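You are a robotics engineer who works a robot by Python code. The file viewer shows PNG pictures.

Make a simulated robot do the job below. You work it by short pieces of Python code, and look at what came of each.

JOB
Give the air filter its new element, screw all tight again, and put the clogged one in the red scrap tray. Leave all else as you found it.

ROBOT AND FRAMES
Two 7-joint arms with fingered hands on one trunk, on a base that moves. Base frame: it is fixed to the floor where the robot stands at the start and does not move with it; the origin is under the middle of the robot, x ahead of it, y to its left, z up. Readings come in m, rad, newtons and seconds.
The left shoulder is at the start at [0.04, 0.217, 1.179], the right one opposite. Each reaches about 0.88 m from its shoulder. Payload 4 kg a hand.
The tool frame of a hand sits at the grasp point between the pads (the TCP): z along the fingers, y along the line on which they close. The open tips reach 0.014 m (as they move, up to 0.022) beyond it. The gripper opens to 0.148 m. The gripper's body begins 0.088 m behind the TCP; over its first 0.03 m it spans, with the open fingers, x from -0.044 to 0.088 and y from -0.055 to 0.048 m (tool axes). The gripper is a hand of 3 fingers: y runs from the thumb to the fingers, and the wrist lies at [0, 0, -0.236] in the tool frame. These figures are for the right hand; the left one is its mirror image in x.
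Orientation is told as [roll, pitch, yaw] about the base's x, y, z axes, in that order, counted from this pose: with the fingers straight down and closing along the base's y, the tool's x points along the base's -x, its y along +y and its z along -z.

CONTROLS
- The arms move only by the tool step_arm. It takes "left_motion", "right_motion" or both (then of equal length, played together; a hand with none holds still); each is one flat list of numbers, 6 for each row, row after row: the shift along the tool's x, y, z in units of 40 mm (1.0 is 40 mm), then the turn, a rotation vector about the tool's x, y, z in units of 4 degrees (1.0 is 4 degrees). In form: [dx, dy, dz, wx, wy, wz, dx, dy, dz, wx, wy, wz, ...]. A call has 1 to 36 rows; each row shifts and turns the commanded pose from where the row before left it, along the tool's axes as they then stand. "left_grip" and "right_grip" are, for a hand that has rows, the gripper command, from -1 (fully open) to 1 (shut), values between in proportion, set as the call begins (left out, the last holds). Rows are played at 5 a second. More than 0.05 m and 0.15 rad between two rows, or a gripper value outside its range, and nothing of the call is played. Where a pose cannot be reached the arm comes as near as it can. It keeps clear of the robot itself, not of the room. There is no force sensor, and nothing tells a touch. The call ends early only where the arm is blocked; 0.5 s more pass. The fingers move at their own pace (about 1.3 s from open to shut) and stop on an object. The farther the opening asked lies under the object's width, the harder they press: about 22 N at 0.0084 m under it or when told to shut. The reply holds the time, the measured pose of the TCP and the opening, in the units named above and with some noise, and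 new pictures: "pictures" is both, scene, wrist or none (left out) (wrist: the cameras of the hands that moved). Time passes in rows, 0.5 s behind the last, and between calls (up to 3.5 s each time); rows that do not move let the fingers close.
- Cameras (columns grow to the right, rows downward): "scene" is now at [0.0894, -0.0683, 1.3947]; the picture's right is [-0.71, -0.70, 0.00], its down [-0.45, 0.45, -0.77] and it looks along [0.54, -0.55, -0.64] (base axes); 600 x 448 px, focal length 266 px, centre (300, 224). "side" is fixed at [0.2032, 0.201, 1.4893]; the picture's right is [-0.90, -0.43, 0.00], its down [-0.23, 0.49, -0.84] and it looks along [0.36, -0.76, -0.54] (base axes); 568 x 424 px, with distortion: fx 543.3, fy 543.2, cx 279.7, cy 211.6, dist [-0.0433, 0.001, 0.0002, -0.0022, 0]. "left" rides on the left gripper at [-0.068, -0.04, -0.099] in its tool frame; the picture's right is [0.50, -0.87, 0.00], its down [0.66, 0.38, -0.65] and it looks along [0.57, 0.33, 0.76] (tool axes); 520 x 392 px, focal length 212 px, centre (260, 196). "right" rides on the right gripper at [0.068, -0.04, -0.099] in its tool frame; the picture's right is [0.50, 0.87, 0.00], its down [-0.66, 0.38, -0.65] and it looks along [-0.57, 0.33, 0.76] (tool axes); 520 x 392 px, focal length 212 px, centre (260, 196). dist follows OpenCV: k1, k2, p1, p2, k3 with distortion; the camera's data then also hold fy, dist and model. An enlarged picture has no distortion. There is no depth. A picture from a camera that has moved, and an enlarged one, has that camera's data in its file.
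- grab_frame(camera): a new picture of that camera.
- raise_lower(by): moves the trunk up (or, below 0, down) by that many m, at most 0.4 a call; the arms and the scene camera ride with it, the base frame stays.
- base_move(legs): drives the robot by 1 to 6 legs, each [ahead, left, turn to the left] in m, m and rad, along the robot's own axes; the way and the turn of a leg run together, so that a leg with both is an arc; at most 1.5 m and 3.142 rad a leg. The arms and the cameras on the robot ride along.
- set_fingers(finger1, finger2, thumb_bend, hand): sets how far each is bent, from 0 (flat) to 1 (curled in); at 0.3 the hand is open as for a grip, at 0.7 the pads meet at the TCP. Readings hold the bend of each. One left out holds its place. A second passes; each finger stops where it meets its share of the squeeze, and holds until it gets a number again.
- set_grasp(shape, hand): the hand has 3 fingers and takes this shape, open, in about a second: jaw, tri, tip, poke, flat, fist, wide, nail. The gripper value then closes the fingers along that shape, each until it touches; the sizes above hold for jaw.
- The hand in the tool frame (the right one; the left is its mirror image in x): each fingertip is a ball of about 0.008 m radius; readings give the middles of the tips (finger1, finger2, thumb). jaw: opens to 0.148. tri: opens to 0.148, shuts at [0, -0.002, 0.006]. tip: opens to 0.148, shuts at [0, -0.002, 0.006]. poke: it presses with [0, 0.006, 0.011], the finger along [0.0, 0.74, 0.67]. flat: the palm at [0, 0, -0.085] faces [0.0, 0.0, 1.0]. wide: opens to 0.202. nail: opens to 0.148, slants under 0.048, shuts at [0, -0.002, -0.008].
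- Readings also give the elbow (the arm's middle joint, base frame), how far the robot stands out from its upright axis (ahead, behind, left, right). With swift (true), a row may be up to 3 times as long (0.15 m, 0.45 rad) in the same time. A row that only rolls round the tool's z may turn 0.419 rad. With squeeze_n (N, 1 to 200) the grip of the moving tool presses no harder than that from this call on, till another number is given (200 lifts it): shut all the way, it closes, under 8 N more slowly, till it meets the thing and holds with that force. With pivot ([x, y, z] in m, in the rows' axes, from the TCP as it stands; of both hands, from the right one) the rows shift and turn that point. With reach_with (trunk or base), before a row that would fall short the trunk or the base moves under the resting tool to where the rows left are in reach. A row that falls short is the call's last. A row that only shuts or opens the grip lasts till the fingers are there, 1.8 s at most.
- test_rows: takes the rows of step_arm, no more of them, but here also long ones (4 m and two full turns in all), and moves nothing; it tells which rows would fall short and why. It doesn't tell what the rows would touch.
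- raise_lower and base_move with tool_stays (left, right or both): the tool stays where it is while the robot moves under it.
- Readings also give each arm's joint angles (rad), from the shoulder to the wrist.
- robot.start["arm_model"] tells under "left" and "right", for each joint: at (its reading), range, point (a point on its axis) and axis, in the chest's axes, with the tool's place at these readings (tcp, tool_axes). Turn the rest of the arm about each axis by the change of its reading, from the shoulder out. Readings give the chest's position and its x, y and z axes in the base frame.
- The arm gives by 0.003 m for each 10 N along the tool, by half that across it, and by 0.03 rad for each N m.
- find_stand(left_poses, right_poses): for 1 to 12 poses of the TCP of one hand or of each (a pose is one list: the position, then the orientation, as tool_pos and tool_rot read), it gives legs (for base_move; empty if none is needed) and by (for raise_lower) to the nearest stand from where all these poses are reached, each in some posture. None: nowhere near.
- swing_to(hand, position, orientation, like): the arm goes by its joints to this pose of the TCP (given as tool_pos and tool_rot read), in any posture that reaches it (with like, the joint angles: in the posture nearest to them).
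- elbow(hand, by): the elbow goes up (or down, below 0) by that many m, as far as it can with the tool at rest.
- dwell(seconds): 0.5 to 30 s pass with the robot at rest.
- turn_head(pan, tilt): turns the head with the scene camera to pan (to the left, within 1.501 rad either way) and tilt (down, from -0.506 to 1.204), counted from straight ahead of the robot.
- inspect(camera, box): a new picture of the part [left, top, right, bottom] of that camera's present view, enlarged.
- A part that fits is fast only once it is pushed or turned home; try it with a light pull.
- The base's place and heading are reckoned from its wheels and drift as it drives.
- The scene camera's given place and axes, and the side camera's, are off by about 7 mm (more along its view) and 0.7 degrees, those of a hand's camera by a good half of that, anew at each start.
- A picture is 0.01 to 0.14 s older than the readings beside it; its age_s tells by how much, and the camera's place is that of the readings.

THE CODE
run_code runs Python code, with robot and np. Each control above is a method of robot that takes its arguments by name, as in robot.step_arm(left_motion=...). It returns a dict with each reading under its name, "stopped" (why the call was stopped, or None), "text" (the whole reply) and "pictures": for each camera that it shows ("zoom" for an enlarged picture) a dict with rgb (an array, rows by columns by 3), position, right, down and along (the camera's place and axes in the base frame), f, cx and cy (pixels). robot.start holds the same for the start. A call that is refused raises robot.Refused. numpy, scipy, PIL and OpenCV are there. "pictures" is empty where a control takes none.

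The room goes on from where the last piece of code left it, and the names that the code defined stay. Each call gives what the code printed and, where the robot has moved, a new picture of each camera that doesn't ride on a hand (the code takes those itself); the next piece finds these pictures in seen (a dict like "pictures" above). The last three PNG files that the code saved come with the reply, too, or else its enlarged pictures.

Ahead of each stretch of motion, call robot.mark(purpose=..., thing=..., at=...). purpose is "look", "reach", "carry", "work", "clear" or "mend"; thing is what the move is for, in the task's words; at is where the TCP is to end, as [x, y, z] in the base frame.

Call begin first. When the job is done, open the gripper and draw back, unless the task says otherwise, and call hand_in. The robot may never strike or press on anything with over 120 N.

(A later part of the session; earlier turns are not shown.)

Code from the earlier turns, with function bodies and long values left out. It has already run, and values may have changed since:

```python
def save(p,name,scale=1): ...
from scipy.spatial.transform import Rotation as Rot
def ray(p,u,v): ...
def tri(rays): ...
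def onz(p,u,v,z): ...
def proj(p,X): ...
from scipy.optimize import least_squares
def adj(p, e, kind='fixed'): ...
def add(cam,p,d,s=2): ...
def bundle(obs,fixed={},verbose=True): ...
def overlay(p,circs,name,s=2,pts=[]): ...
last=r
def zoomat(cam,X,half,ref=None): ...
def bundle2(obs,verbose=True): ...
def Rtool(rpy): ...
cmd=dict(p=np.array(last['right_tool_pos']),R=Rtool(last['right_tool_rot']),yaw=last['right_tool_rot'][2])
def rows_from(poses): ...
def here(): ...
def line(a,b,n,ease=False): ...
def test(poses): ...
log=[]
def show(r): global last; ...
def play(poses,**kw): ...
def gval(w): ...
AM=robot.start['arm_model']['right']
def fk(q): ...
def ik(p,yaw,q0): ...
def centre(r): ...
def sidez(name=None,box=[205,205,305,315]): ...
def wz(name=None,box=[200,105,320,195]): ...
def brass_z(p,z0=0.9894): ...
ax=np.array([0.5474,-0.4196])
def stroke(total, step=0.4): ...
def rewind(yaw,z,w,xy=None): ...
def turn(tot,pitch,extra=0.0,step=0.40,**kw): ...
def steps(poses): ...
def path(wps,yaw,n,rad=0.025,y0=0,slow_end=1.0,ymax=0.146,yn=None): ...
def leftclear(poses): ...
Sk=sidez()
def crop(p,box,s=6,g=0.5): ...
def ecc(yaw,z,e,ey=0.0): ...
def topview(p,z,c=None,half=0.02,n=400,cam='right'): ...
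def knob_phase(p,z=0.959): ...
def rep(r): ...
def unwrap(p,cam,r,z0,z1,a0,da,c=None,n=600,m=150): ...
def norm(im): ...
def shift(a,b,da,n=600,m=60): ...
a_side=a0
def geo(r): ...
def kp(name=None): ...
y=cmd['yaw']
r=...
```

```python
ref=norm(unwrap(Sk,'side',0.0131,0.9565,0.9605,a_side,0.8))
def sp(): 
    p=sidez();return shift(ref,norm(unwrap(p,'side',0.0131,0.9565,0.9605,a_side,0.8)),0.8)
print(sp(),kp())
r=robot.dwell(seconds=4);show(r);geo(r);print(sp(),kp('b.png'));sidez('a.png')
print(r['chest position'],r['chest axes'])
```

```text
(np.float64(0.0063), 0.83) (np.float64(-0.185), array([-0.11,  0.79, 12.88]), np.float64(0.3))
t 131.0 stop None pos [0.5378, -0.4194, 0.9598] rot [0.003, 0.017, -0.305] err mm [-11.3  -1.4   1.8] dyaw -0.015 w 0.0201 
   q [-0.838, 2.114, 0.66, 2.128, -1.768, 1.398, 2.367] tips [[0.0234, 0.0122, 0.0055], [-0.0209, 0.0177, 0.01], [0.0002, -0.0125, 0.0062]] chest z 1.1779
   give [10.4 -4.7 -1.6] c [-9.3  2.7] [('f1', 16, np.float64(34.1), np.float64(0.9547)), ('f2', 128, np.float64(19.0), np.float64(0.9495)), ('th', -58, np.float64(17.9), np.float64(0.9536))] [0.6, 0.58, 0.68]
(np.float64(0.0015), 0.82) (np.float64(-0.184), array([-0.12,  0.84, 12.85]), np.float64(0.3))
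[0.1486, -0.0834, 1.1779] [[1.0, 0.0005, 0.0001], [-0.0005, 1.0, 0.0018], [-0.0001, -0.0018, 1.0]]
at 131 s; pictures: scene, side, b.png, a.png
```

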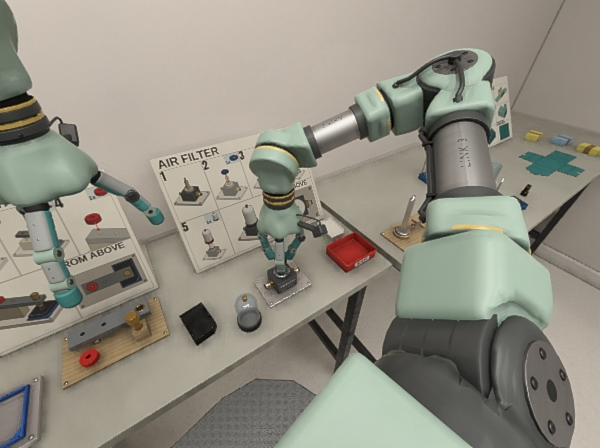

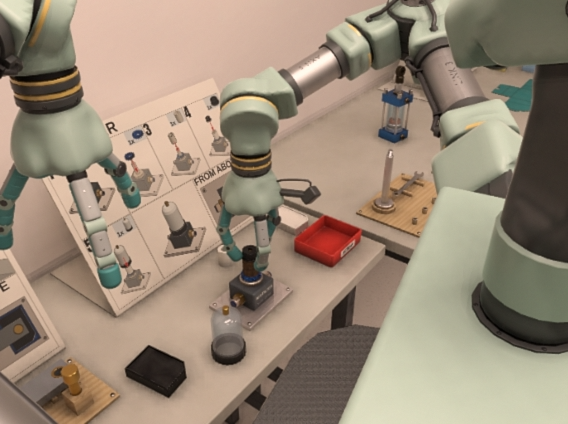

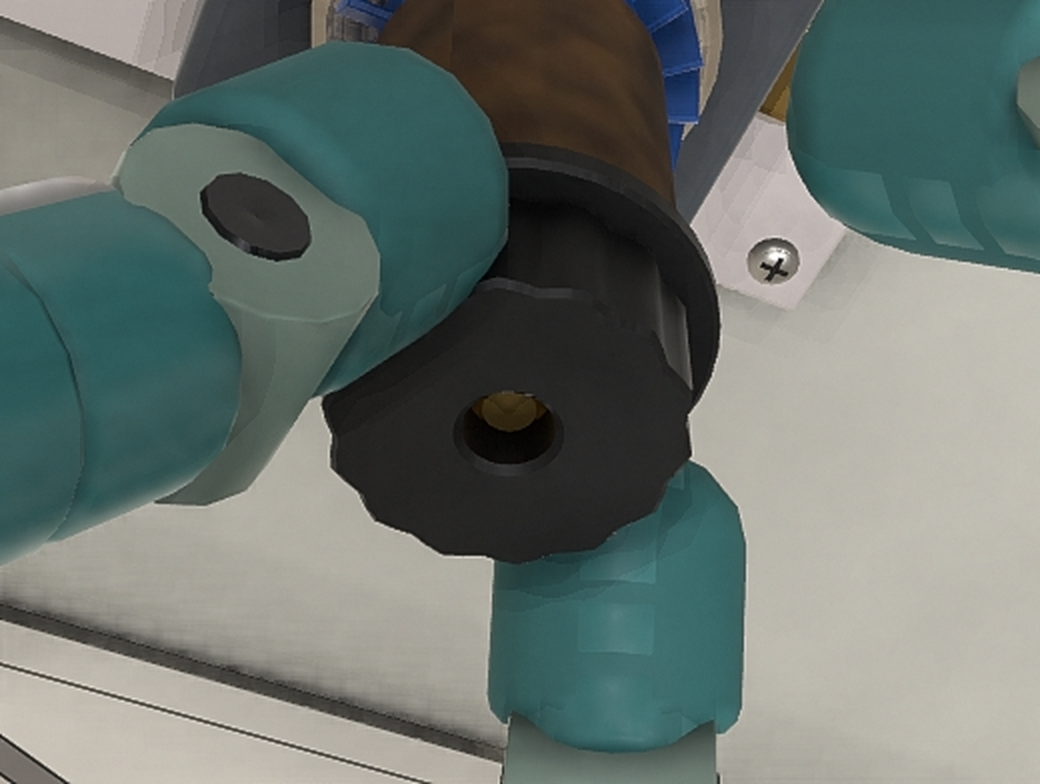

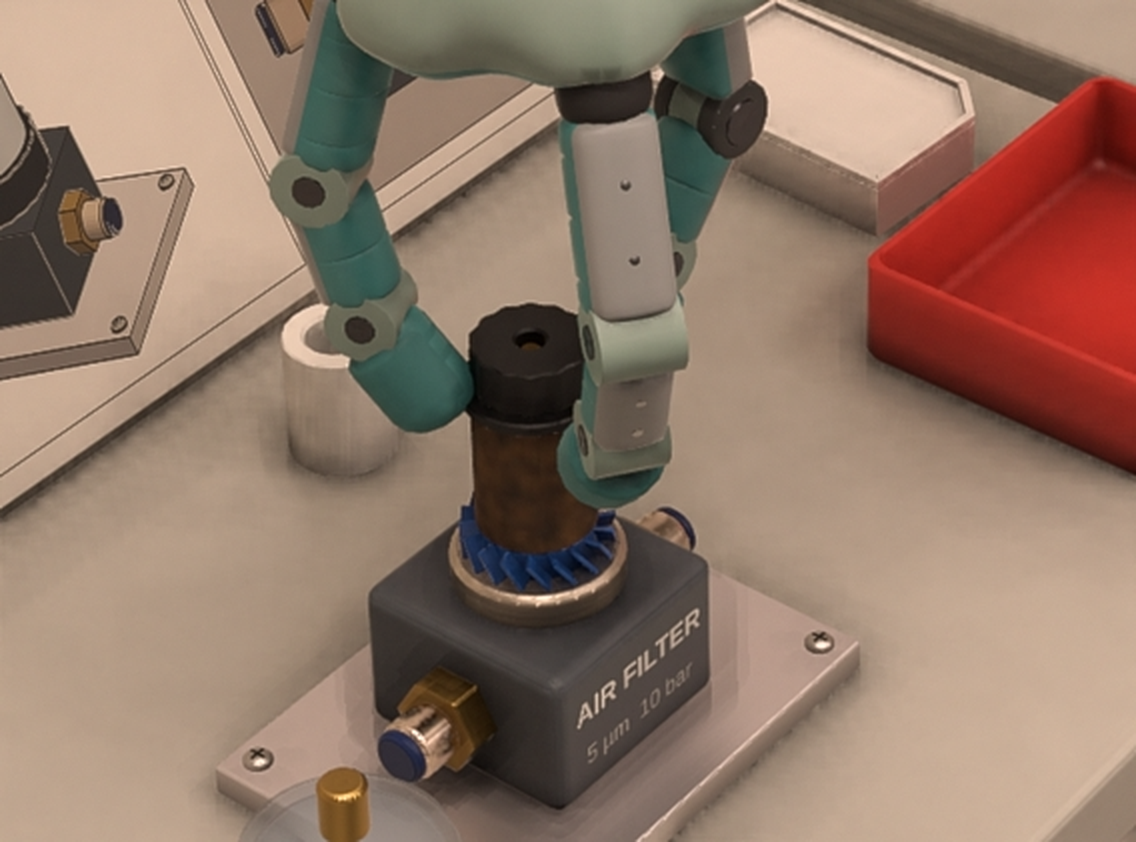

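```python
def jac(q):
    T=np.eye(4);ps=[];as_=[]
    for qi,a0_,pt,axs in zip(q,AM['at'],AM['point'],AM['axis']):
        axs=np.array(axs)/np.linalg.norm(axs);pt=np.array(pt)
        ps.append(T[:3,:3]@pt+T[:3,3]);as_.append(T[:3,:3]@axs)
        Rm=Rot.from_rotvec(axs*(qi-a0_)).as_matrix();M=np.eye(4);M[:3,:3]=Rm;M[:3,3]=pt-Rm@pt;T=T@M
    x=fk(q)[0];return np.array([np.r_[np.cross(a,x-p),a] for p,a in zip(ps,as_)]).T
D=[]
for h,r in log:
    if r['t']<54: continue
    q=np.array(r['right_joint angles']);x,R=fk(q)
    dx=np.r_[x-h[:3],Rot.from_matrix(R@Rtool([0,0,h[3]]).T).as_rotvec()]
    ca=np.array(r['chest axes'])
    D.append(dict(t=r['t'],q=q,dx=dx,ch=np.r_[r['chest position'],ca[2][0],ca[2][1]],free=r['right_grip_width']>0.04,yaw=h[3],pos=np.array(r['right_tool_pos']),R=Rtool(r['right_tool_rot'])))
fr=[d for d in D if d['free']];x0=np.mean([d['dx'] for d in fr],0);c0=np.mean([d['ch'] for d in fr],0)
print('free sd',np.std([d['dx'] for d in fr],0)*1000,np.std([d['ch'] for d in fr],0)*1000)
for d in D:
    print(d['t'],'F' if d['free'] else ' ',np.round((d['dx']-x0)*1000,1),np.round((d['ch']-c0)*1000,1))
```

```text
free sd [0.4713 0.5512 0.878  1.6978 2.2703 2.0776] [0.5023 0.5498 1.0993 0.2098 0.0821]
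54.7 F [-0.5 -0.1 -0.6  1.9  2.4 -2. ] [ 0.6 -0.3 -1.1 -0.1  0. ]
56.2 F [-0.   0.8  0.9  1.2  3.2  0.9] [ 0.6 -0.4 -1.3 -0.1 -0.1]
57.6   [ 0.2  0.3  0.8  1.3  1.7 -4.9] [ 0.6 -0.8 -1.2 -0.1 -0.4]
61.4   [-2.7  2.9  3.7  9.8 17.  -0.5] [-5.3  3.1  1.4 -3.8  2.4]
67.2 F [0.3 0.3 0.1 2.3 3.5 2.5] [-0.2 -0.2  0.1  0.1  0.1]
70.7 F [ 0.6 -0.5 -0.9  0.8  0.5  1.7] [-0.7 -0.3  0.5 -0.1 -0.1]
72.5   [ 1.2 -0.7  0.6  5.9 -2.3  5.7] [ 0.   0.2  1.2 -0.5  0.3]
73.6   [ 0.1 -0.3 -0.3  5.4 -3.3 -5.2] [-0.1  0.4  1.1 -0.5  0.5]
74.5   [ 0.2  0.1  1.8  8.  -4.7 -7.8] [-2.1  0.9 -0.  -1.1  0.3]
75.2   [ 0.7  0.1  3.1  8.2 -4.3 -8. ] [-2.   0.5  0.1 -1.   0.1]
76.6 F [ 0.1  0.3  0.5 -1.8 -4.4  0.8] [ 0.3  0.6 -0.7 -0.1 -0.2]
78.2   [-0.9  0.3 -0.2 -2.4 -1.9  1.9] [-0.1  0.7 -0.7 -0.4  0. ]
79.6   [-1.2  0.2 -4.9  4.5  0.9 -4.9] [ 0.6 -2.5 -1.5  1.6 -1.4]
81.1 F [-0.  -0.4  0.8 -0.7 -2.7  0.6] [-0.9 -1.  -0.8 -0.2  0. ]
82.4   [-1.  -1.3  2.2 -5.2  2.6 -0.1] [-0.7  0.1 -1.4 -1.4 -0.6]
83.6   [ -0.7  -0.3   2.3  -6.9   3.2 -18. ] [-2.4  0.2 -1.2 -2.3 -0.4]
84.6   [ -2.   -0.4   2.5  -4.5   2.6 -18.1] [-2.5  0.  -1.2 -2.4 -0.5]
85.8 F [-0.9  0.8  0.4 -2.9 -3.1 -1.9] [-0.3  0.3  0.3  0.3  0.1]
87.5   [ 0.   1.   0.7 -2.4 -0.2 -1.4] [-0.3 -0.2  0.1 -0.1  0. ]
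88.9   [-0.1  0.9  2.3  3.6 -2.3  5.8] [-0.4 -0.1 -0.3 -0.2  0.1]
90.3   [ 0.1  0.4  2.   7.8 -1.5 -5. ] [-0.3  0.9 -0.3 -0.2  0.7]
91.7 F [-0.6 -0.3  0.1  1.3  0.4  0.5] [ 0.5  0.2  1.2 -0.2  0. ]
93.3   [-0.9 -0.   0.1  2.4  1.9  1.8] [ 0.5  0.6  1.2 -0.2  0.3]
94.2   [ 0.1 -1.1  3.  -2.5  3.7 -1.1] [-2.1 -0.2  1.5 -1.9 -0.3]
95.1   [ 2.4  1.6  3.6  6.5 -3.9  0.7] [-0.9  1.3  0.1 -1.1  1.2]
96.4   [ 0.6  0.   2.7 -0.6 -5.7 -6.2] [-1.2  0.8  1.4 -1.2  0.4]
96.8   [ 0.6  0.   2.7 -0.6 -5.7 -4.2] [-1.3  0.9  1.4 -1.2  0.4]
98.0 F [ 0.2  0.3 -2.2 -1.8 -0.9  1.5] [ 0.2  0.6  1.9 -0.2 -0.1]
99.4   [-0.2 -1.3 -0.5 -6.8 -2.5 -0.4] [-2.1 -1.3  2.  -1.3 -1.4]
100.8   [-2.7 -1.3 -0.5 -2.7  3.6 -9.1] [-2.5 -0.5  1.3 -2.7 -1.2]
102.2   [ -6.6  -1.2  -2.5  -1.7  19.3 -23.5] [-6.1 -2.4  1.8 -4.7 -1.3]
103.3   [ -7.3  -0.2  -3.6  -4.5  31.1 -21.9] [-5.1 -1.8  0.5 -4.9 -1.4]
106.3   [ -7.6  -0.3  -3.5  -6.1  32.6 -22.1] [-4.9 -1.8  0.5 -4.8 -1.4]
107.2   [ -1.   -0.   -1.9  -5.8   8.7 -13.9] [-0.4 -1.5  1.3 -0.9 -1.6]
108.5 F [-0.1  0.  -0.7  2.5  0.9 -1.6] [0.5 0.2 1.  0.5 0. ]
109.8 F [ 0.3 -0.2 -0.3 -0.3 -0.  -2.7] [-0.7 -0.9  1.3 -0.1 -0.1]
111.4   [-0.3  0.2 -0.4 -0.   0.8  1.1] [-0.6 -0.9  1.3  0.  -0.1]
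113.2   [-2.   0.4 -8.   3.5  6.2 -4.1] [ 2.4 -1.2  0.3  1.2 -0.9]
115.2   [-1.8  0.1 -5.3  5.5  8.8 11. ] [ 3.1 -2.6 -0.9  1.9 -1.9]
116.8 F [ 0.8  0.4  0.6 -1.4  0.4 -3.7] [ 0.1  0.2 -1.9 -0.2  0. ]
118.1   [-1.9 -0.4 -0.5 -4.1  9.8 -8.6] [-2.3 -1.  -1.9 -1.4 -1.1]
119.2   [ -5.8  -0.3  -3.5   2.6  15.3 -11.3] [-2.7 -1.2 -1.8 -2.2 -1. ]
120.5   [-5.9  0.3 -4.6  0.9 21.9 -8.9] [-4.2  0.6 -0.9 -2.9 -0.3]
121.3   [-1.8 -1.7 -1.4 -5.7 11.8 -5.4] [-1.1 -2.3 -0.2 -1.6 -1.3]
122.6 F [-0.4 -1.3  1.2 -1.1 -0.2  3.4] [ 0.   0.9 -0.  -0.2  0. ]
124.1   [-1.7 -2.6  1.4 -5.8  4.2 -0.9] [-2.2 -1.3  1.  -1.6 -1.5]
125.9   [ -5.4  -2.2  -0.3  -1.7  14.5 -12.4] [-4.4 -0.6  0.9 -3.6 -0.9]
127.0   [ -7.6  -0.1  -1.9   6.4  22.9 -10.8] [-5.2  1.6 -0.5 -4.3  0.1]
131.0   [ -7.   -0.4  -1.2   7.   20.5 -12.5] [-5.1  1.5 -0.5 -4.4  0. ]
at 131 s; pictures: none, as the robot has not moved
```

```python
LD=[d for d in D if not d['free']]
for d in LD: d['J']=jac(d['q'])
base=np.array([0.15,-0.082,0.02])
def solveW(d,C,cb):
    K=d['J']@np.diag(C)@d['J'].T;rv=d['pos']-[0,0,0.006]-base
    # unknown: force at tips (3) and torque about z
    B=np.zeros((6,4));B[:3,:3]=np.eye(3);B[5,3]=1
    B[3:,:3]=np.array([[0,0.006,0],[-0.006,0,0],[0,0,0]])
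    Mx=np.array([[rv[2],0,-rv[0],0],[0,rv[2],-rv[1],0]])*cb
    A=np.vstack([K@B,Mx]);y=np.r_[d['dx']-x0,(d['ch']-c0)[3:]]
    w=1/np.array([.0006,.0006,.0009,.002,.0025,.0022,.0002,.00015])
    W=np.linalg.lstsq(A*w[:,None],y*w,rcond=None)[0];return W,(A@W-y)*w
def resC(x):
    C=np.r_[np.exp(x[:6]),0.03]
    r=np.concatenate([solveW(d,C,np.exp(x[6]))[1] for d in LD])
    J=jac(np.array(AM['at']));K=J@np.diag(C)@J.T
    return np.r_[r,(np.log(K[2,2]/3e-4))/0.01,(x[:6]-x[:6].mean())/1.5]
s=least_squares(resC,np.log([1e-3]*4+[3e-3]*2+[2e-4]));C=np.r_[np.exp(s.x[:6]),0.03];cb=np.exp(s.x[6])
J=jac(np.array(AM['at']));K=J@np.diag(C)@J.T
print('cost',s.cost,len(LD)*4,'C',C*1000,'cb',cb*1000,'start-pose mm per 10 N',np.diag(K)[:3]*1e4,np.linalg.eigvalsh(K[:2,:2])*1e4)
def wrench(d):
    W=solveW(d,C,cb)[0];c=ax-d['pos'][:2];return W,W[3]-(c[0]*W[1]-c[1]*W[0])
for d in LD:
    W,Tk=wrench(d);print(d['t'],'F base',np.round(W[:3],1),'tool',np.round(d['R'].T@W[:3],1),'Tz',round(W[3],2),'T knob',round(-Tk,2))
```

```text
cost 152.66577915983567 144 C [ 3.1775  0.5982  0.2733  0.306   2.8468  2.5089 30.    ] cb 0.1250137664618999 start-pose mm per 10 N [1.3491 1.5764 2.9995] [0.6016 2.3239]
57.6 F base [-0.5 -2.8  0.7] tool [-1.2 -2.6 -0.7] Tz -0.14 T knob 0.14
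61.4 F base [-24.3  14.5  19.7] tool [ 17.4 -22.6 -19.3] Tz 0.26 T knob -0.27
72.5 F base [-1.6  1.5  4.1] tool [ 2.2  0.3 -4.1] Tz 0.18 T knob -0.18
73.6 F base [-1.9  3.4  3.2] tool [ 3.1  2.5 -3.2] Tz -0.16 T knob 0.16
74.5 F base [-5.1  0.5  8.5] tool [ 5.  -0.7 -8.6] Tz -0.2 T knob 0.2
75.2 F base [-4.5 -1.1  9.1] tool [ 4.2 -1.5 -9.1] Tz -0.21 T knob 0.21
78.2 F base [-2.2 -0.6  1.8] tool [ 1.5 -1.8 -1.8] Tz 0.09 T knob -0.1
79.6 F base [  8.5  -4.8 -15.4] tool [-9.7 -1.9 15.3] Tz -0.22 T knob 0.2
82.4 F base [-8.6 -8.8  9. ] tool [  1.8 -12.1  -9. ] Tz 0.12 T knob -0.2
83.6 F base [-13.1  -9.2  15. ] tool [  9.3 -13.1 -14.9] Tz -0.39 T knob 0.28
84.6 F base [-14.4  -9.7  15. ] tool [ 12.8 -11.7 -15. ] Tz -0.38 T knob 0.27
87.5 F base [-0.3  0.1  0.9] tool [ 0.3  0.2 -0.9] Tz -0.04 T knob 0.04
88.9 F base [-0.9  1.   2.7] tool [ 1.1  0.8 -2.7] Tz 0.18 T knob -0.18
90.3 F base [-0.6  6.   2.7] tool [ 1.1  5.9 -2.7] Tz -0.18 T knob 0.18
93.3 F base [-1.5  2.8  0.1] tool [ 2.9  1.4 -0.1] Tz 0.06 T knob -0.05
94.2 F base [-10.8  -7.4  13. ] tool [  4.4 -12.3 -12.9] Tz 0.11 T knob -0.17
95.1 F base [-4.   7.2 11.3] tool [  7.4   3.7 -11.3] Tz 0.03 T knob 0.01
96.4 F base [-5.4 -0.4 10.7] tool [  5.   -1.8 -10.7] Tz -0.14 T knob 0.13
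96.8 F base [-5.4 -0.4 10.6] tool [  5.   -1.8 -10.7] Tz -0.08 T knob 0.06
99.4 F base [ -6.8 -14.9   7.7] tool [ -2.7 -16.2  -7.7] Tz 0.12 T knob -0.32
100.8 F base [-16.5 -15.1  13.6] tool [ 11.3 -19.3 -13.7] Tz -0.05 T knob -0.16
102.2 F base [-31.2 -17.9  19.2] tool [ 29.2 -21.4 -18.8] Tz -0.32 T knob 0.1
103.3 F base [-34.  -18.1  17.1] tool [ 33.4 -20.  -16.1] Tz -0.23 T knob 0.11
106.3 F base [-33.8 -18.   16.2] tool [ 33.3 -19.8 -15.2] Tz -0.24 T knob 0.12
107.2 F base [ -6.2 -13.8   1.6] tool [  5.6 -14.   -1.5] Tz -0.32 T knob 0.14
111.4 F base [ 0.  -0.1 -1. ] tool [-0.1 -0.1  1. ] Tz 0.04 T knob -0.04
113.2 F base [  5.6  -0.7 -16.5] tool [-5.7 -0.7 16.5] Tz -0.17 T knob 0.15
115.2 F base [  8.5  -7.2 -19.2] tool [-11.3   1.3  19. ] Tz 0.29 T knob -0.31
118.1 F base [ -9.6 -11.1   5.4] tool [  0.4 -14.7  -5.3] Tz -0.11 T knob -0.06
119.2 F base [-16.6  -9.3   4.3] tool [  7.9 -17.3  -4.1] Tz -0.12 T knob -0.04
120.5 F base [-21.1  -4.8   6.9] tool [ 16.7 -13.9  -6.5] Tz -0.0 T knob -0.06
121.3 F base [-10.9 -13.7   5.7] tool [  3.6 -17.2  -5.5] Tz 0.01 T knob -0.14
124.1 F base [-10.3 -16.3   8.6] tool [ -1.9 -19.3  -8.5] Tz 0.14 T knob -0.29
125.9 F base [-24.1 -13.7  15.7] tool [ 20.5 -18.9 -15.4] Tz -0.07 T knob -0.2
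127.0 F base [-29.9  -4.2  15.6] tool [ 27.6 -12.9 -15.1] Tz 0.03 T knob -0.08
131.0 F base [-29.9  -5.7  17.5] tool [ 27.1 -14.4 -17.1] Tz -0.03 T knob -0.03
at 131 s; pictures: none, as the robot has not moved
```

```python
def state(r):
    q=np.array(r['right_joint angles']);x,R=fk(q);h=here();ca=np.array(r['chest axes'])
    d=dict(q=q,dx=np.r_[x-h[:3],Rot.from_matrix(R@Rtool([0,0,h[3]]).T).as_rotvec()],ch=np.r_[r['chest position'],ca[2][0],ca[2][1]],pos=np.array(r['right_tool_pos']),R=Rtool(r['right_tool_rot']),J=jac(q))
    W,Tk=wrench(d);print('   force tool',np.round(d['R'].T@W[:3],0),'|F|',round(np.linalg.norm(W[:3])),'Tz',round(W[3],2),'T on axis (ccw+)',round(-Tk,2));geo(r)
# total compliance at the filter
J=jac(np.array(last['right_joint angles']));rv=np.array([*ax,0.945])-base
Mx=np.array([[rv[2],0,-rv[0]],[0,rv[2],-rv[1]]]);KT=(J@np.diag(C)@J.T)[:3,:3]+cb*Mx.T@Mx
print(np.round(KT*1e4,2))
def loaded(yaw,z,c,F):
    # command that leaves the knob at c (tool xy) while the hand bears F (tool axes)
    R=Rtool([0,0,yaw]);p=np.array([*ax,z])-R@[c[0],c[1],0]-KT@(R@np.array(F,float));return np.array([*p,yaw])
robot.mark(purpose='mend',thing='black knob on the element',at=[*map(float,ax),0.944])
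y=cmd['yaw']
r=play([ecc(y,0.958,0.003,0.001),ecc(y,0.958,0.008,0.0)]);state(r)
r=play([ecc(y,0.958,0.008,0.0),ecc(y-0.03,0.958,0.008,0.0),ecc(y-0.13,0.954,0.007),ecc(y-0.25,0.948,0.006),ecc(y-0.37,0.943,0.006)],right_grip=gval(0.06));state(r)
r=play([here()],right_grip=1.0);state(r)
robot.mark(purpose='work',thing='black knob on the element',at=[*map(float,ax),0.946])
y=cmd['yaw']
r=play([loaded(y+a,0.943+0.0015*min(1,2*k),(-0.006,-0.002*k),(20*k,-18*k,14*min(1,2*k))) for a,k in ((0.05,0.25),(0.12,0.5),(0.2,0.75),(0.28,1))]);state(r)
print(kp('b.png'))
```

```text
[[ 4.66 -0.22  2.18]
 [-0.22  2.15  0.57]
 [ 2.18  0.57  4.45]]
t 131.9 stop None pos [0.5365, -0.4197, 0.9605] rot [0.005, 0.004, -0.295] err mm [-3.2 -2.4  2.5] dyaw -0.005 w 0.0194 
   q [-0.822, 2.101, 0.653, 2.157, -1.789, 1.396, 2.386] tips [[0.0234, 0.0122, 0.0055], [-0.0225, 0.0193, 0.0095], [0.0001, -0.0124, 0.0063]] chest z 1.1787
   force tool [  9. -10.  -8.] |F| 15 Tz -0.11 T on axis (ccw+) 0.04
   give [ 2.4 -3.2 -2.5] c [-10.4   3.2] [('f1', 15, np.float64(35.0), np.float64(0.9552)), ('f2', 127, np.float64(20.1), np.float64(0.951)), ('th', -56, np.float64(18.8), np.float64(0.9541))] [0.6, 0.58, 0.68]
t 134.3 stop None pos [0.5407, -0.4168, 0.9429] rot [0.0, 0.002, -0.665] err mm [-2.  -0.9 -0.1] dyaw -0.005 w 0.0601 
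   q [-0.883, 2.11, 0.668, 2.155, -1.826, 1.363, 2.793] tips [[0.0334, 0.0193, 0.0063], [-0.0321, 0.0203, 0.0062], [-0.0005, -0.0378, 0.0065]] chest z 1.1794
   force tool [ 1. -1.  2.] |F| 2 Tz -0.11 T on axis (ccw+) 0.11
   give [ 1.  -1.9  0.1] c [-7.   1.9] [('f1', 23, np.float64(44.0), np.float64(0.9367)), ('f2', 144, np.float64(31.1), np.float64(0.9366)), ('th', -81, np.float64(40.3), np.float64(0.9364))] [0.53, 0.53, 0.54]
t 136.3 stop None pos [0.5408, -0.4144, 0.9439] rot [-0.002, 0.0, -0.662] err mm [-1.9  1.5  0.9] dyaw -0.002 w 0.0192 
   q [-0.883, 2.112, 0.668, 2.155, -1.824, 1.363, 2.793] tips [[0.0098, 0.0055, 0.0052], [-0.0217, 0.0131, 0.0069], [0.0, -0.0171, 0.0058]] chest z 1.1794
   force tool [3. 1. 1.] |F| 4 Tz -0.09 T on axis (ccw+) 0.1
   give [ 2.4  0.1 -0.9] c [-8.4 -0. ] [('f1', 17, np.float64(19.0), np.float64(0.9387)), ('f2', 135, np.float64(18.7), np.float64(0.937)), ('th', -64, np.float64(19.0), np.float64(0.9381))] [0.68, 0.6, 0.65]
t 137.6 stop None pos [0.5397, -0.4155, 0.9452] rot [-0.006, 0.031, -0.407] err mm [-17.5  -2.2 -11.6] dyaw -0.027 w 0.0182 
   q [-0.883, 2.138, 0.668, 2.117, -1.768, 1.372, 2.494] tips [[0.0076, 0.0065, 0.005], [-0.023, 0.0091, 0.0048], [0.0, -0.0163, 0.0055]] chest z 1.1776
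   force tool [ 21. -19.   5.] |F| 28 Tz -0.44 T on axis (ccw+) 0.26
   give [14.8 -8.9 12.1] c [-8.9 -0.7] [('f1', 24, np.float64(18.0), np.float64(0.9404)), ('f2', 145, np.float64(17.2), np.float64(0.9396)), ('th', -60, np.float64(18.0), np.float64(0.9398))] [0.69, 0.61, 0.66]
(np.float64(-0.18), array([ 1.65,  0.68, 13.  ]), np.float64(0.31))
at 138 s; pictures: scene, side, b.png
```

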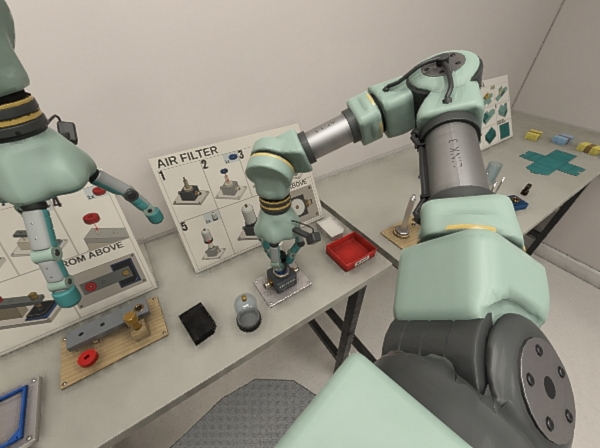

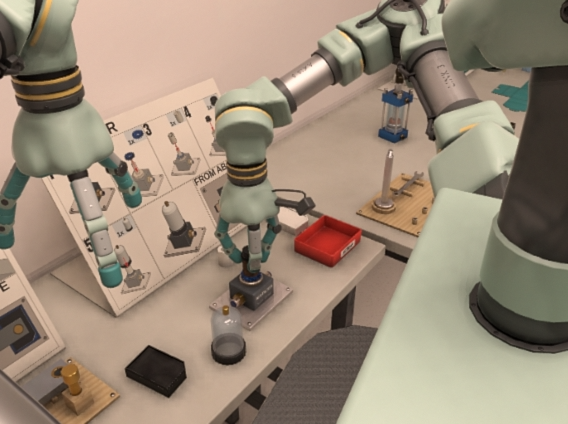

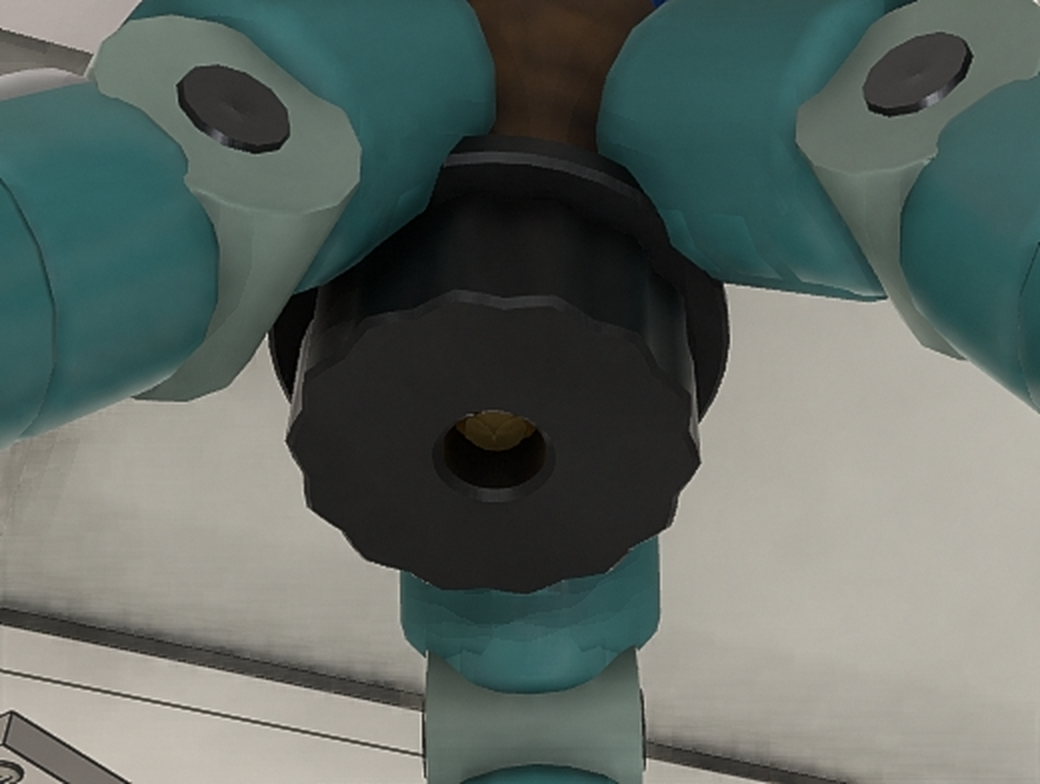

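```python
y=cmd['yaw']
r=play([loaded(y+a,0.9445,(-0.0075,-0.002),(fx,-18,14)) for a,fx in ((0.05,25),(0.1,30),(0.15,34),(0.2,38))]);state(r)
print(kp('b.png'))
```

```text
t 138.9 stop None pos [0.5436, -0.4173, 0.9477] rot [0.001, 0.04, -0.206] err mm [-18.5  -3.3 -12.5] dyaw -0.026 w 0.0167 
   q [-0.876, 2.154, 0.654, 2.096, -1.74, 1.363, 2.274] tips [[0.0099, 0.0086, 0.0067], [-0.0198, 0.0047, 0.0045], [-0.0002, -0.0201, 0.0084]] chest z 1.1778
   force tool [ 27. -24.   7.] |F| 37 Tz -0.3 T on axis (ccw+) 0.16
   give [16.9 -7.  13.2] c [-4.4 -1.5] [('f1', 35, np.float64(17.5), np.float64(0.9414)), ('f2', 158, np.float64(16.6), np.float64(0.9424)), ('th', -77, np.float64(19.1), np.float64(0.9393))] [0.67, 0.64, 0.65]
(np.float64(-0.188), array([-1.04,  0.24, 12.77]), np.float64(0.32))
at 139 s; pictures: scene, side, b.png
```

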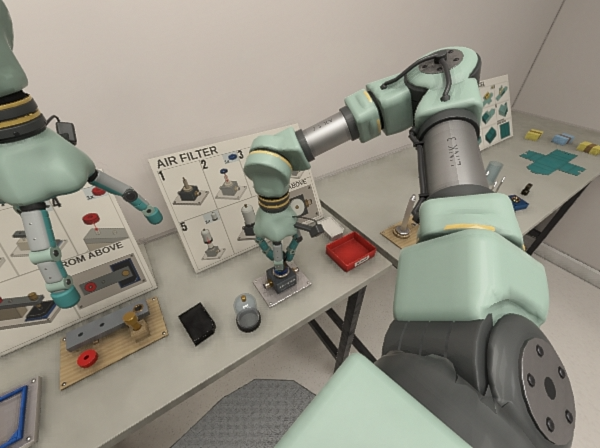

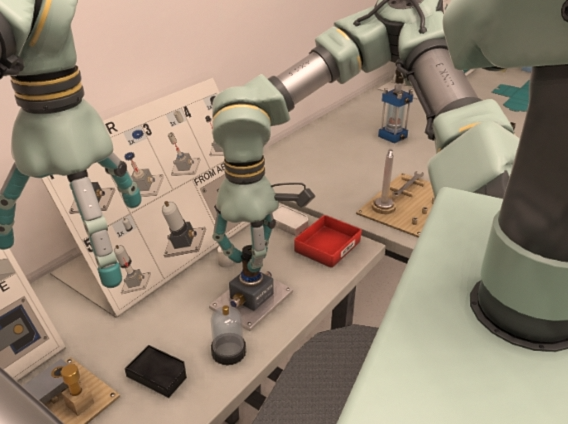

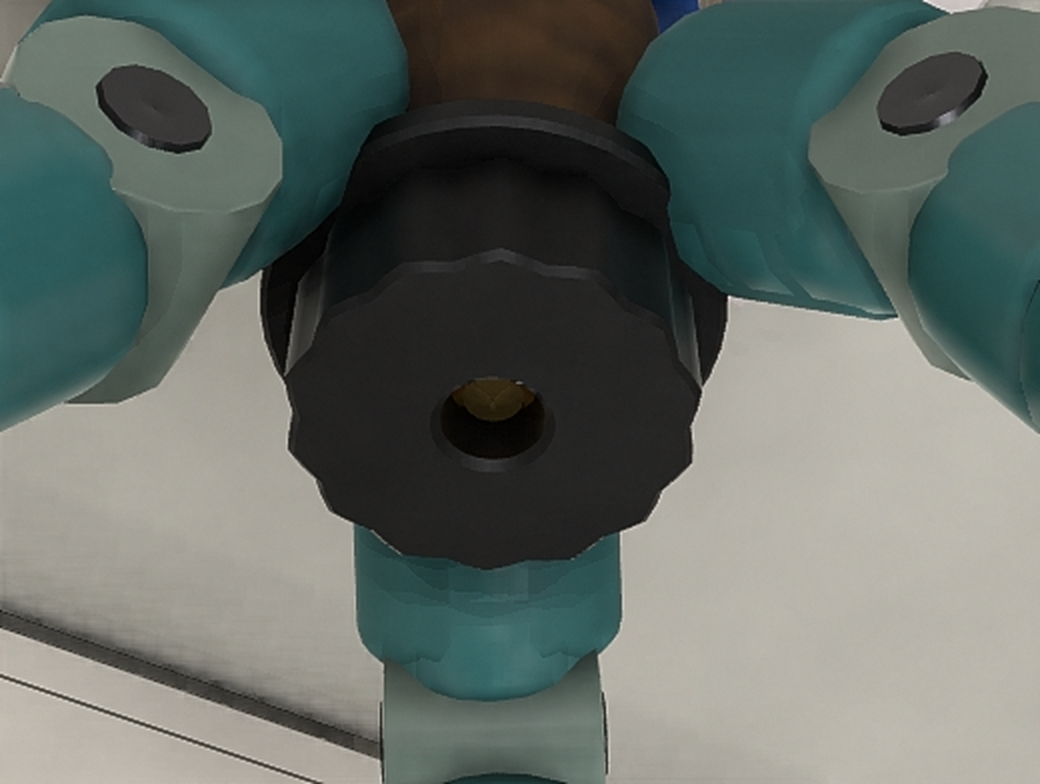

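```python
robot.mark(purpose='mend',thing='black knob on the element',at=[*map(float,ax),0.952])
y=cmd['yaw'];h=here()
r=play(line(h,ecc(y,0.945,0.005,0.001),4));state(r)
h=here()
r=play([h]+line(h,ecc(0.9,0.9522,0.018,-0.001),8),right_grip=gval(0.075));state(r)
r=robot.set_fingers(finger1=0.655,finger2=0.5,thumb_bend=0.68,hand='right');show(r);state(r)
print(kp('b.png'));sidez('a.png')
```

```text
t 140.3 stop None pos [0.5411, -0.4184, 0.9451] rot [0.008, 0.002, -0.188] err mm [-1.6 -0.7  0.1] dyaw -0.008 w 0.0189 
   q [-0.848, 2.114, 0.632, 2.147, -1.792, 1.342, 2.295] tips [[0.0075, 0.0095, 0.0065], [-0.0224, 0.006, 0.0043], [0.0007, -0.0178, 0.0058]] chest z 1.1779
   force tool [ 1. -4.  0.] |F| 4 Tz -0.15 T on axis (ccw+) 0.13
   give [ 1.4 -1.  -0.1] c [-6.4 -0. ] [('f1', 34, np.float64(16.9), np.float64(0.9387)), ('f2', 159, np.float64(17.1), np.float64(0.9408)), ('th', -68, np.float64(19.1), np.float64(0.9392))] [0.68, 0.63, 0.65]
t 143.7 stop None pos [0.535, -0.4351, 0.9535] rot [-0.002, -0.001, 0.899] err mm [-2.  -0.8  1.3] dyaw -0.001 w 0.075 
   q [-0.752, 2.098, 0.538, 2.15, -1.773, 1.337, 1.162] tips [[0.0391, 0.0232, 0.0056], [-0.0401, 0.023, 0.0058], [0.0003, -0.0457, 0.0057]] chest z 1.1777
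   force tool [ 2.  0. -2.] |F| 3 Tz 0.01 T on axis (ccw+) -0.01
   give [ 1.8  1.1 -1.3] c [-19.8  -0. ] [('f1', 22, np.float64(63.4), np.float64(0.9478)), ('f2', 131, np.float64(30.7), np.float64(0.9477)), ('th', -66, np.float64(49.9), np.float64(0.9479))] [0.5, 0.49, 0.5]
t 144.8 stop None pos [0.5352, -0.4351, 0.9535] rot [-0.002, -0.002, 0.898] err mm [-1.8 -0.8  1.3] dyaw -0.002 w 0.0118 
   q [-0.752, 2.1, 0.539, 2.15, -1.772, 1.337, 1.162] tips [[0.0162, 0.0086, 0.0056], [-0.0395, 0.023, 0.0055], [0.0004, -0.0131, 0.0065]] chest z 1.1777
   force tool [ 3. -1. -2.] |F| 3 Tz 0.05 T on axis (ccw+) -0.06
   give [ 1.7  0.9 -1.3] c [-19.7   0.1] [('f1', 13, np.float64(36.9), np.float64(0.9479)), ('f2', 131, np.float64(30.2), np.float64(0.948)), ('th', -33, np.float64(24.1), np.float64(0.947))] [0.64, 0.5, 0.68]
(np.float64(-0.194), array([ 0.03, -0.54, 12.87]), np.float64(0.31))
at 145 s; pictures: scene, side, b.png, a.png
```

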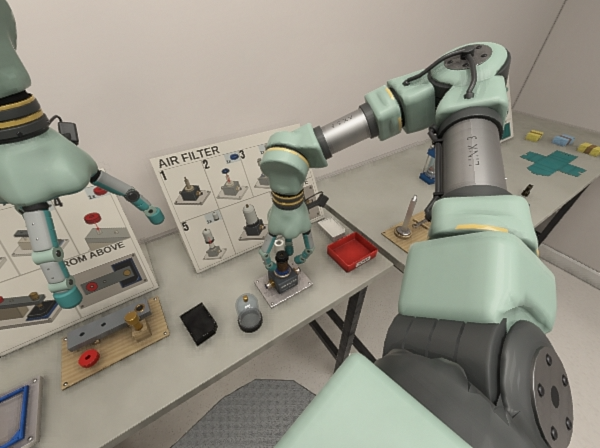

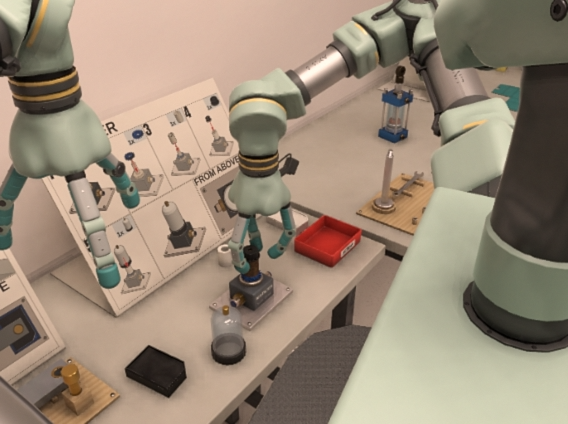

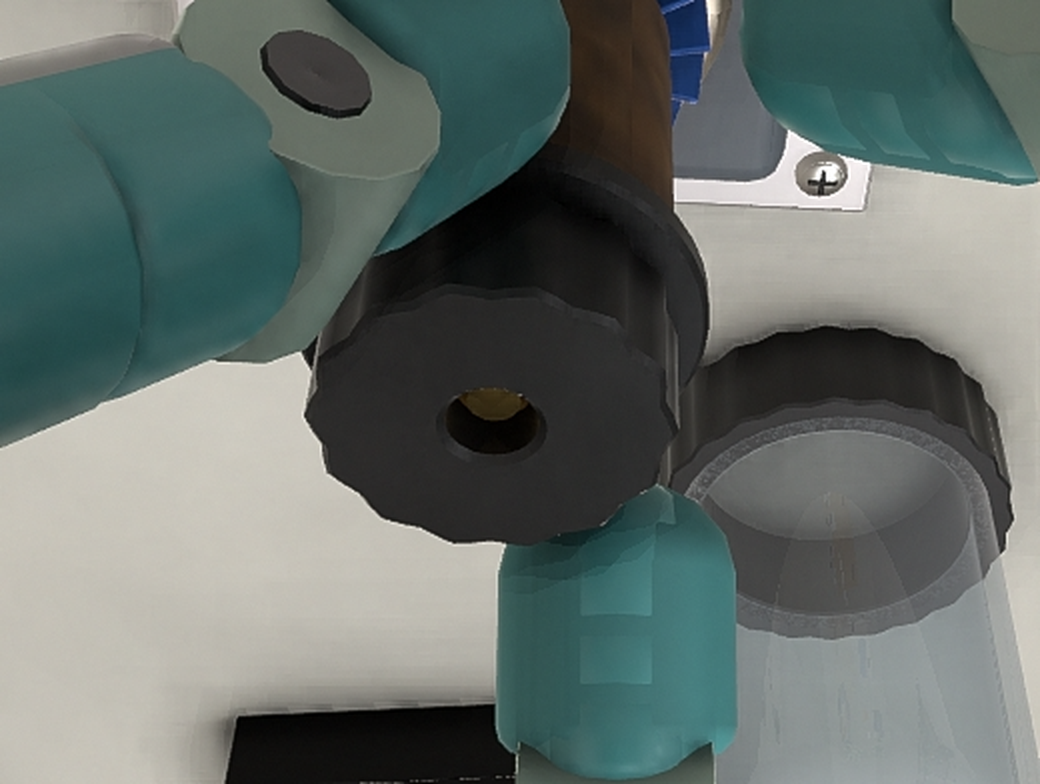

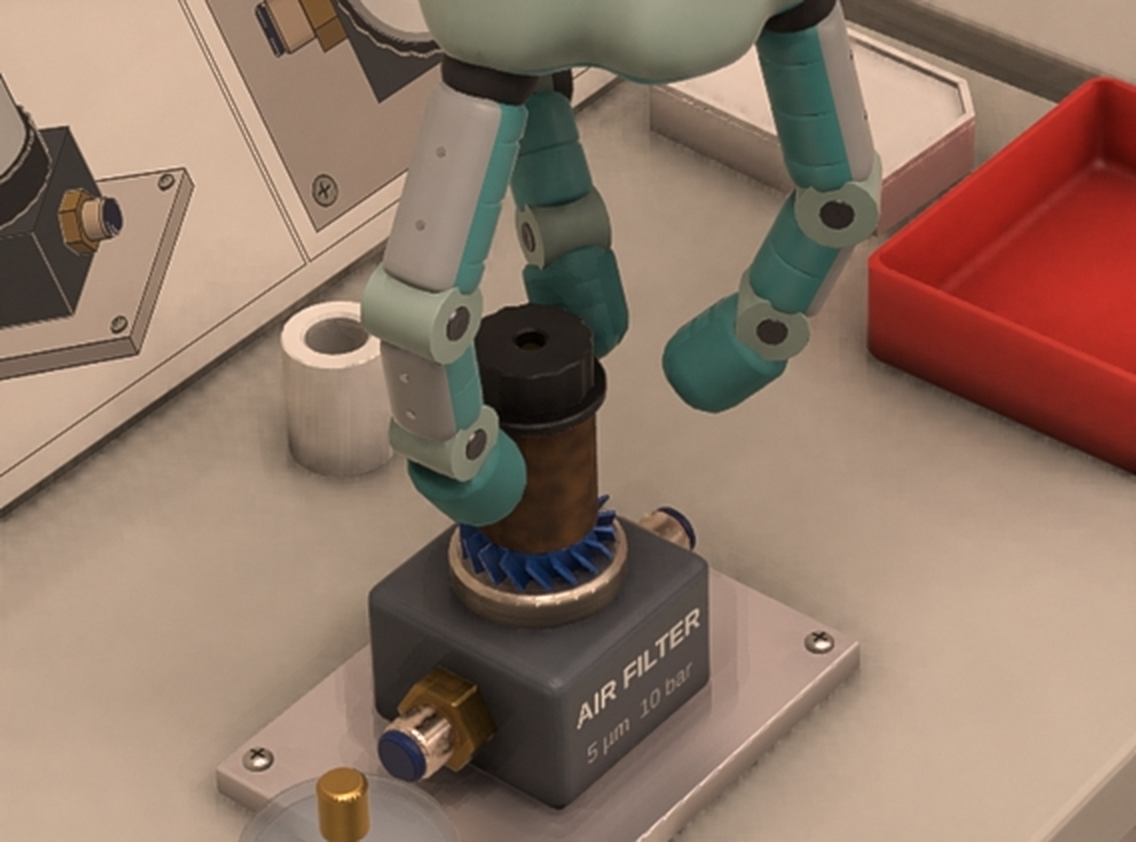

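```python
robot.mark(purpose='work',thing='black knob on the element',at=[*map(float,ax),0.952])
J=jac(np.array(last['right_joint angles']));KT=(J@np.diag(C)@J.T)[:3,:3]+cb*Mx.T@Mx
y=cmd['yaw']
r=play([loaded(y,0.9522,(-0.018+0.0028*k,0.001-0.0012*k),(36*k,-18*k,0)) for k in (0.2,0.45,0.75,1)]);state(r)
print(kp('b.png'))
```

```text
t 146.1 stop None pos [0.5402, -0.4297, 0.9591] rot [-0.009, 0.004, 0.886] err mm [-0.6 -6.5  2.9] dyaw -0.014 w 0.0107 
   q [-0.764, 2.135, 0.56, 2.147, -1.761, 1.337, 1.197] tips [[0.0149, 0.0092, 0.0065], [-0.0395, 0.023, 0.0055], [-0.0002, -0.0132, 0.0063]] chest z 1.1783
   force tool [ 24. -14.  -7.] |F| 29 Tz -0.18 T on axis (ccw+) 0.03
   give [ 5.4 -3.7 -2.9] c [-12.4   0.9] [('f1', 17, np.float64(28.5), np.float64(0.9526)), ('f2', 141, np.float64(35.0), np.float64(0.9532)), ('th', -49, np.float64(18.6), np.float64(0.9529))] [0.65, 0.5, 0.68]
(np.float64(-0.202), array([-4.71, -5.8 , 18.51]), np.float64(0.14))
at 146 s; pictures: scene, side, b.png
```

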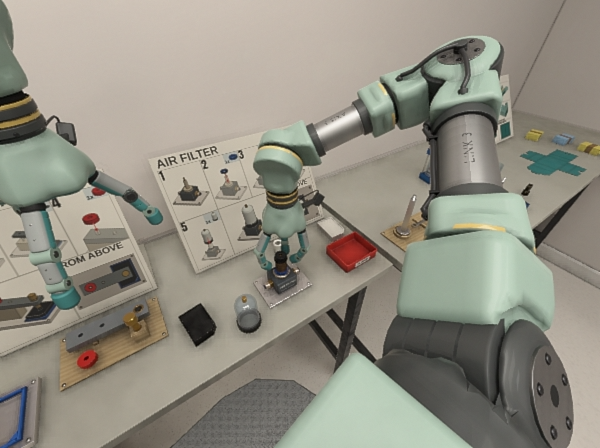

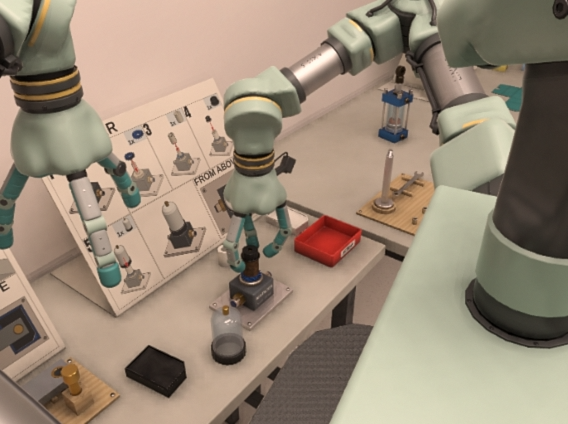

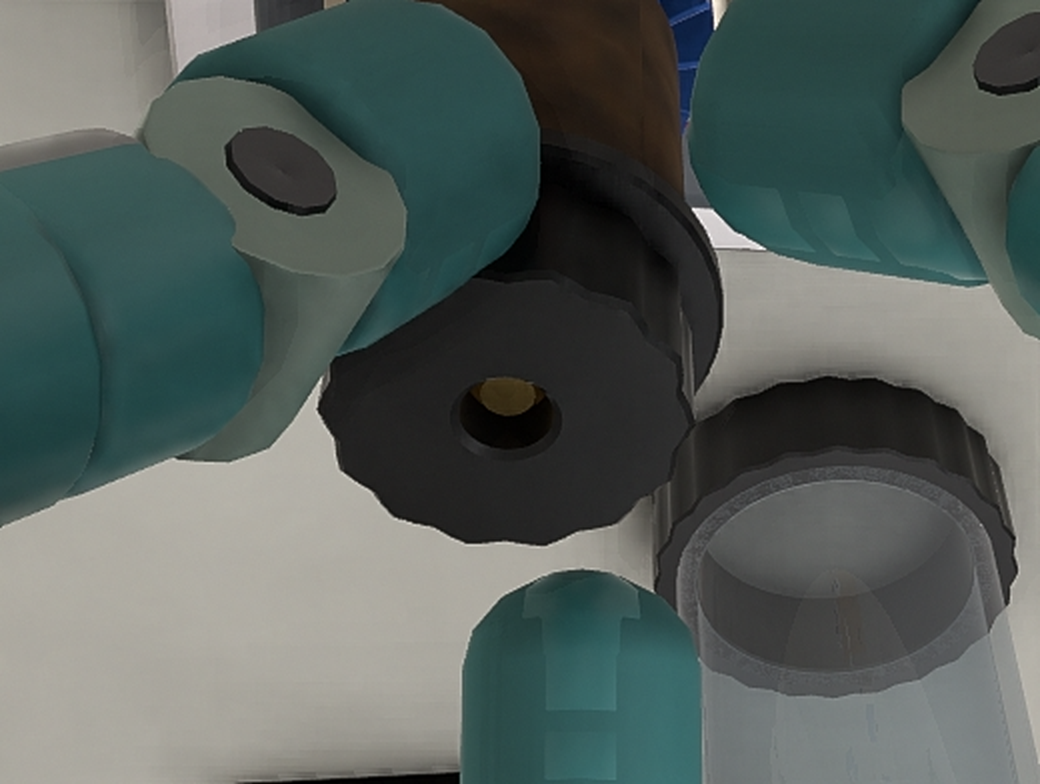

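```python
OFF=np.array([-0.0018,-0.0008,0.0013,0])
def thumbpose(yaw,n,R,rho,Fm,al,z=0.9592,fz=-0.2):
    c=np.array([0,-rho])-R*np.array([np.cos(np.radians(n)),np.sin(np.radians(n))]);a=np.radians(n+al)
    return loaded(yaw,z,c,(Fm*np.cos(a),Fm*np.sin(a),fz*Fm))-OFF
y=cmd['yaw'];print(thumbpose(y,-49,0.0186,0.0132,28,19)-here())
poses=[thumbpose(y+0.4*k,-49+14*k,0.0186-0.0013*k,0.0132+0.0015*k,28+40*k,19-11*min(1,2.5*k)) for k in np.linspace(0,1,7)[1:]]
print(steps(poses))
r=play(poses);state(r)
p=zoomat('right',[*ax,0.955],58);save(p,'b.png',2);print(sp());sidez('a.png')
```

```text
[ 0.0015 -0.0002  0.0017  0.    ]
(np.float64(0.003), np.float64(0.067))
t 147.9 stop None pos [0.5379, -0.431, 0.9603] rot [-0.029, 0.016, 1.272] err mm [  8.  -13.6   7.8] dyaw -0.028 w 0.0117 
   q [-0.728, 2.152, 0.525, 2.185, -1.777, 1.311, 0.866] tips [[0.0149, 0.0092, 0.0065], [-0.0395, 0.023, 0.0055], [0.0, -0.0138, 0.0066]] chest z 1.1777
   force tool [ 52. -26. -11.] |F| 59 Tz -0.82 T on axis (ccw+) 0.17
   give [ 10.8 -11.8  -7.2] c [-13.8  -5.6] [('f1', 27, np.float64(32.3), np.float64(0.9538)), ('f2', 132, np.float64(38.4), np.float64(0.9535)), ('th', -31, np.float64(16.1), np.float64(0.9541))] [0.65, 0.5, 0.68]
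(np.float64(0.0385), 0.14)
at 148 s; pictures: scene, side, b.png, a.png
```

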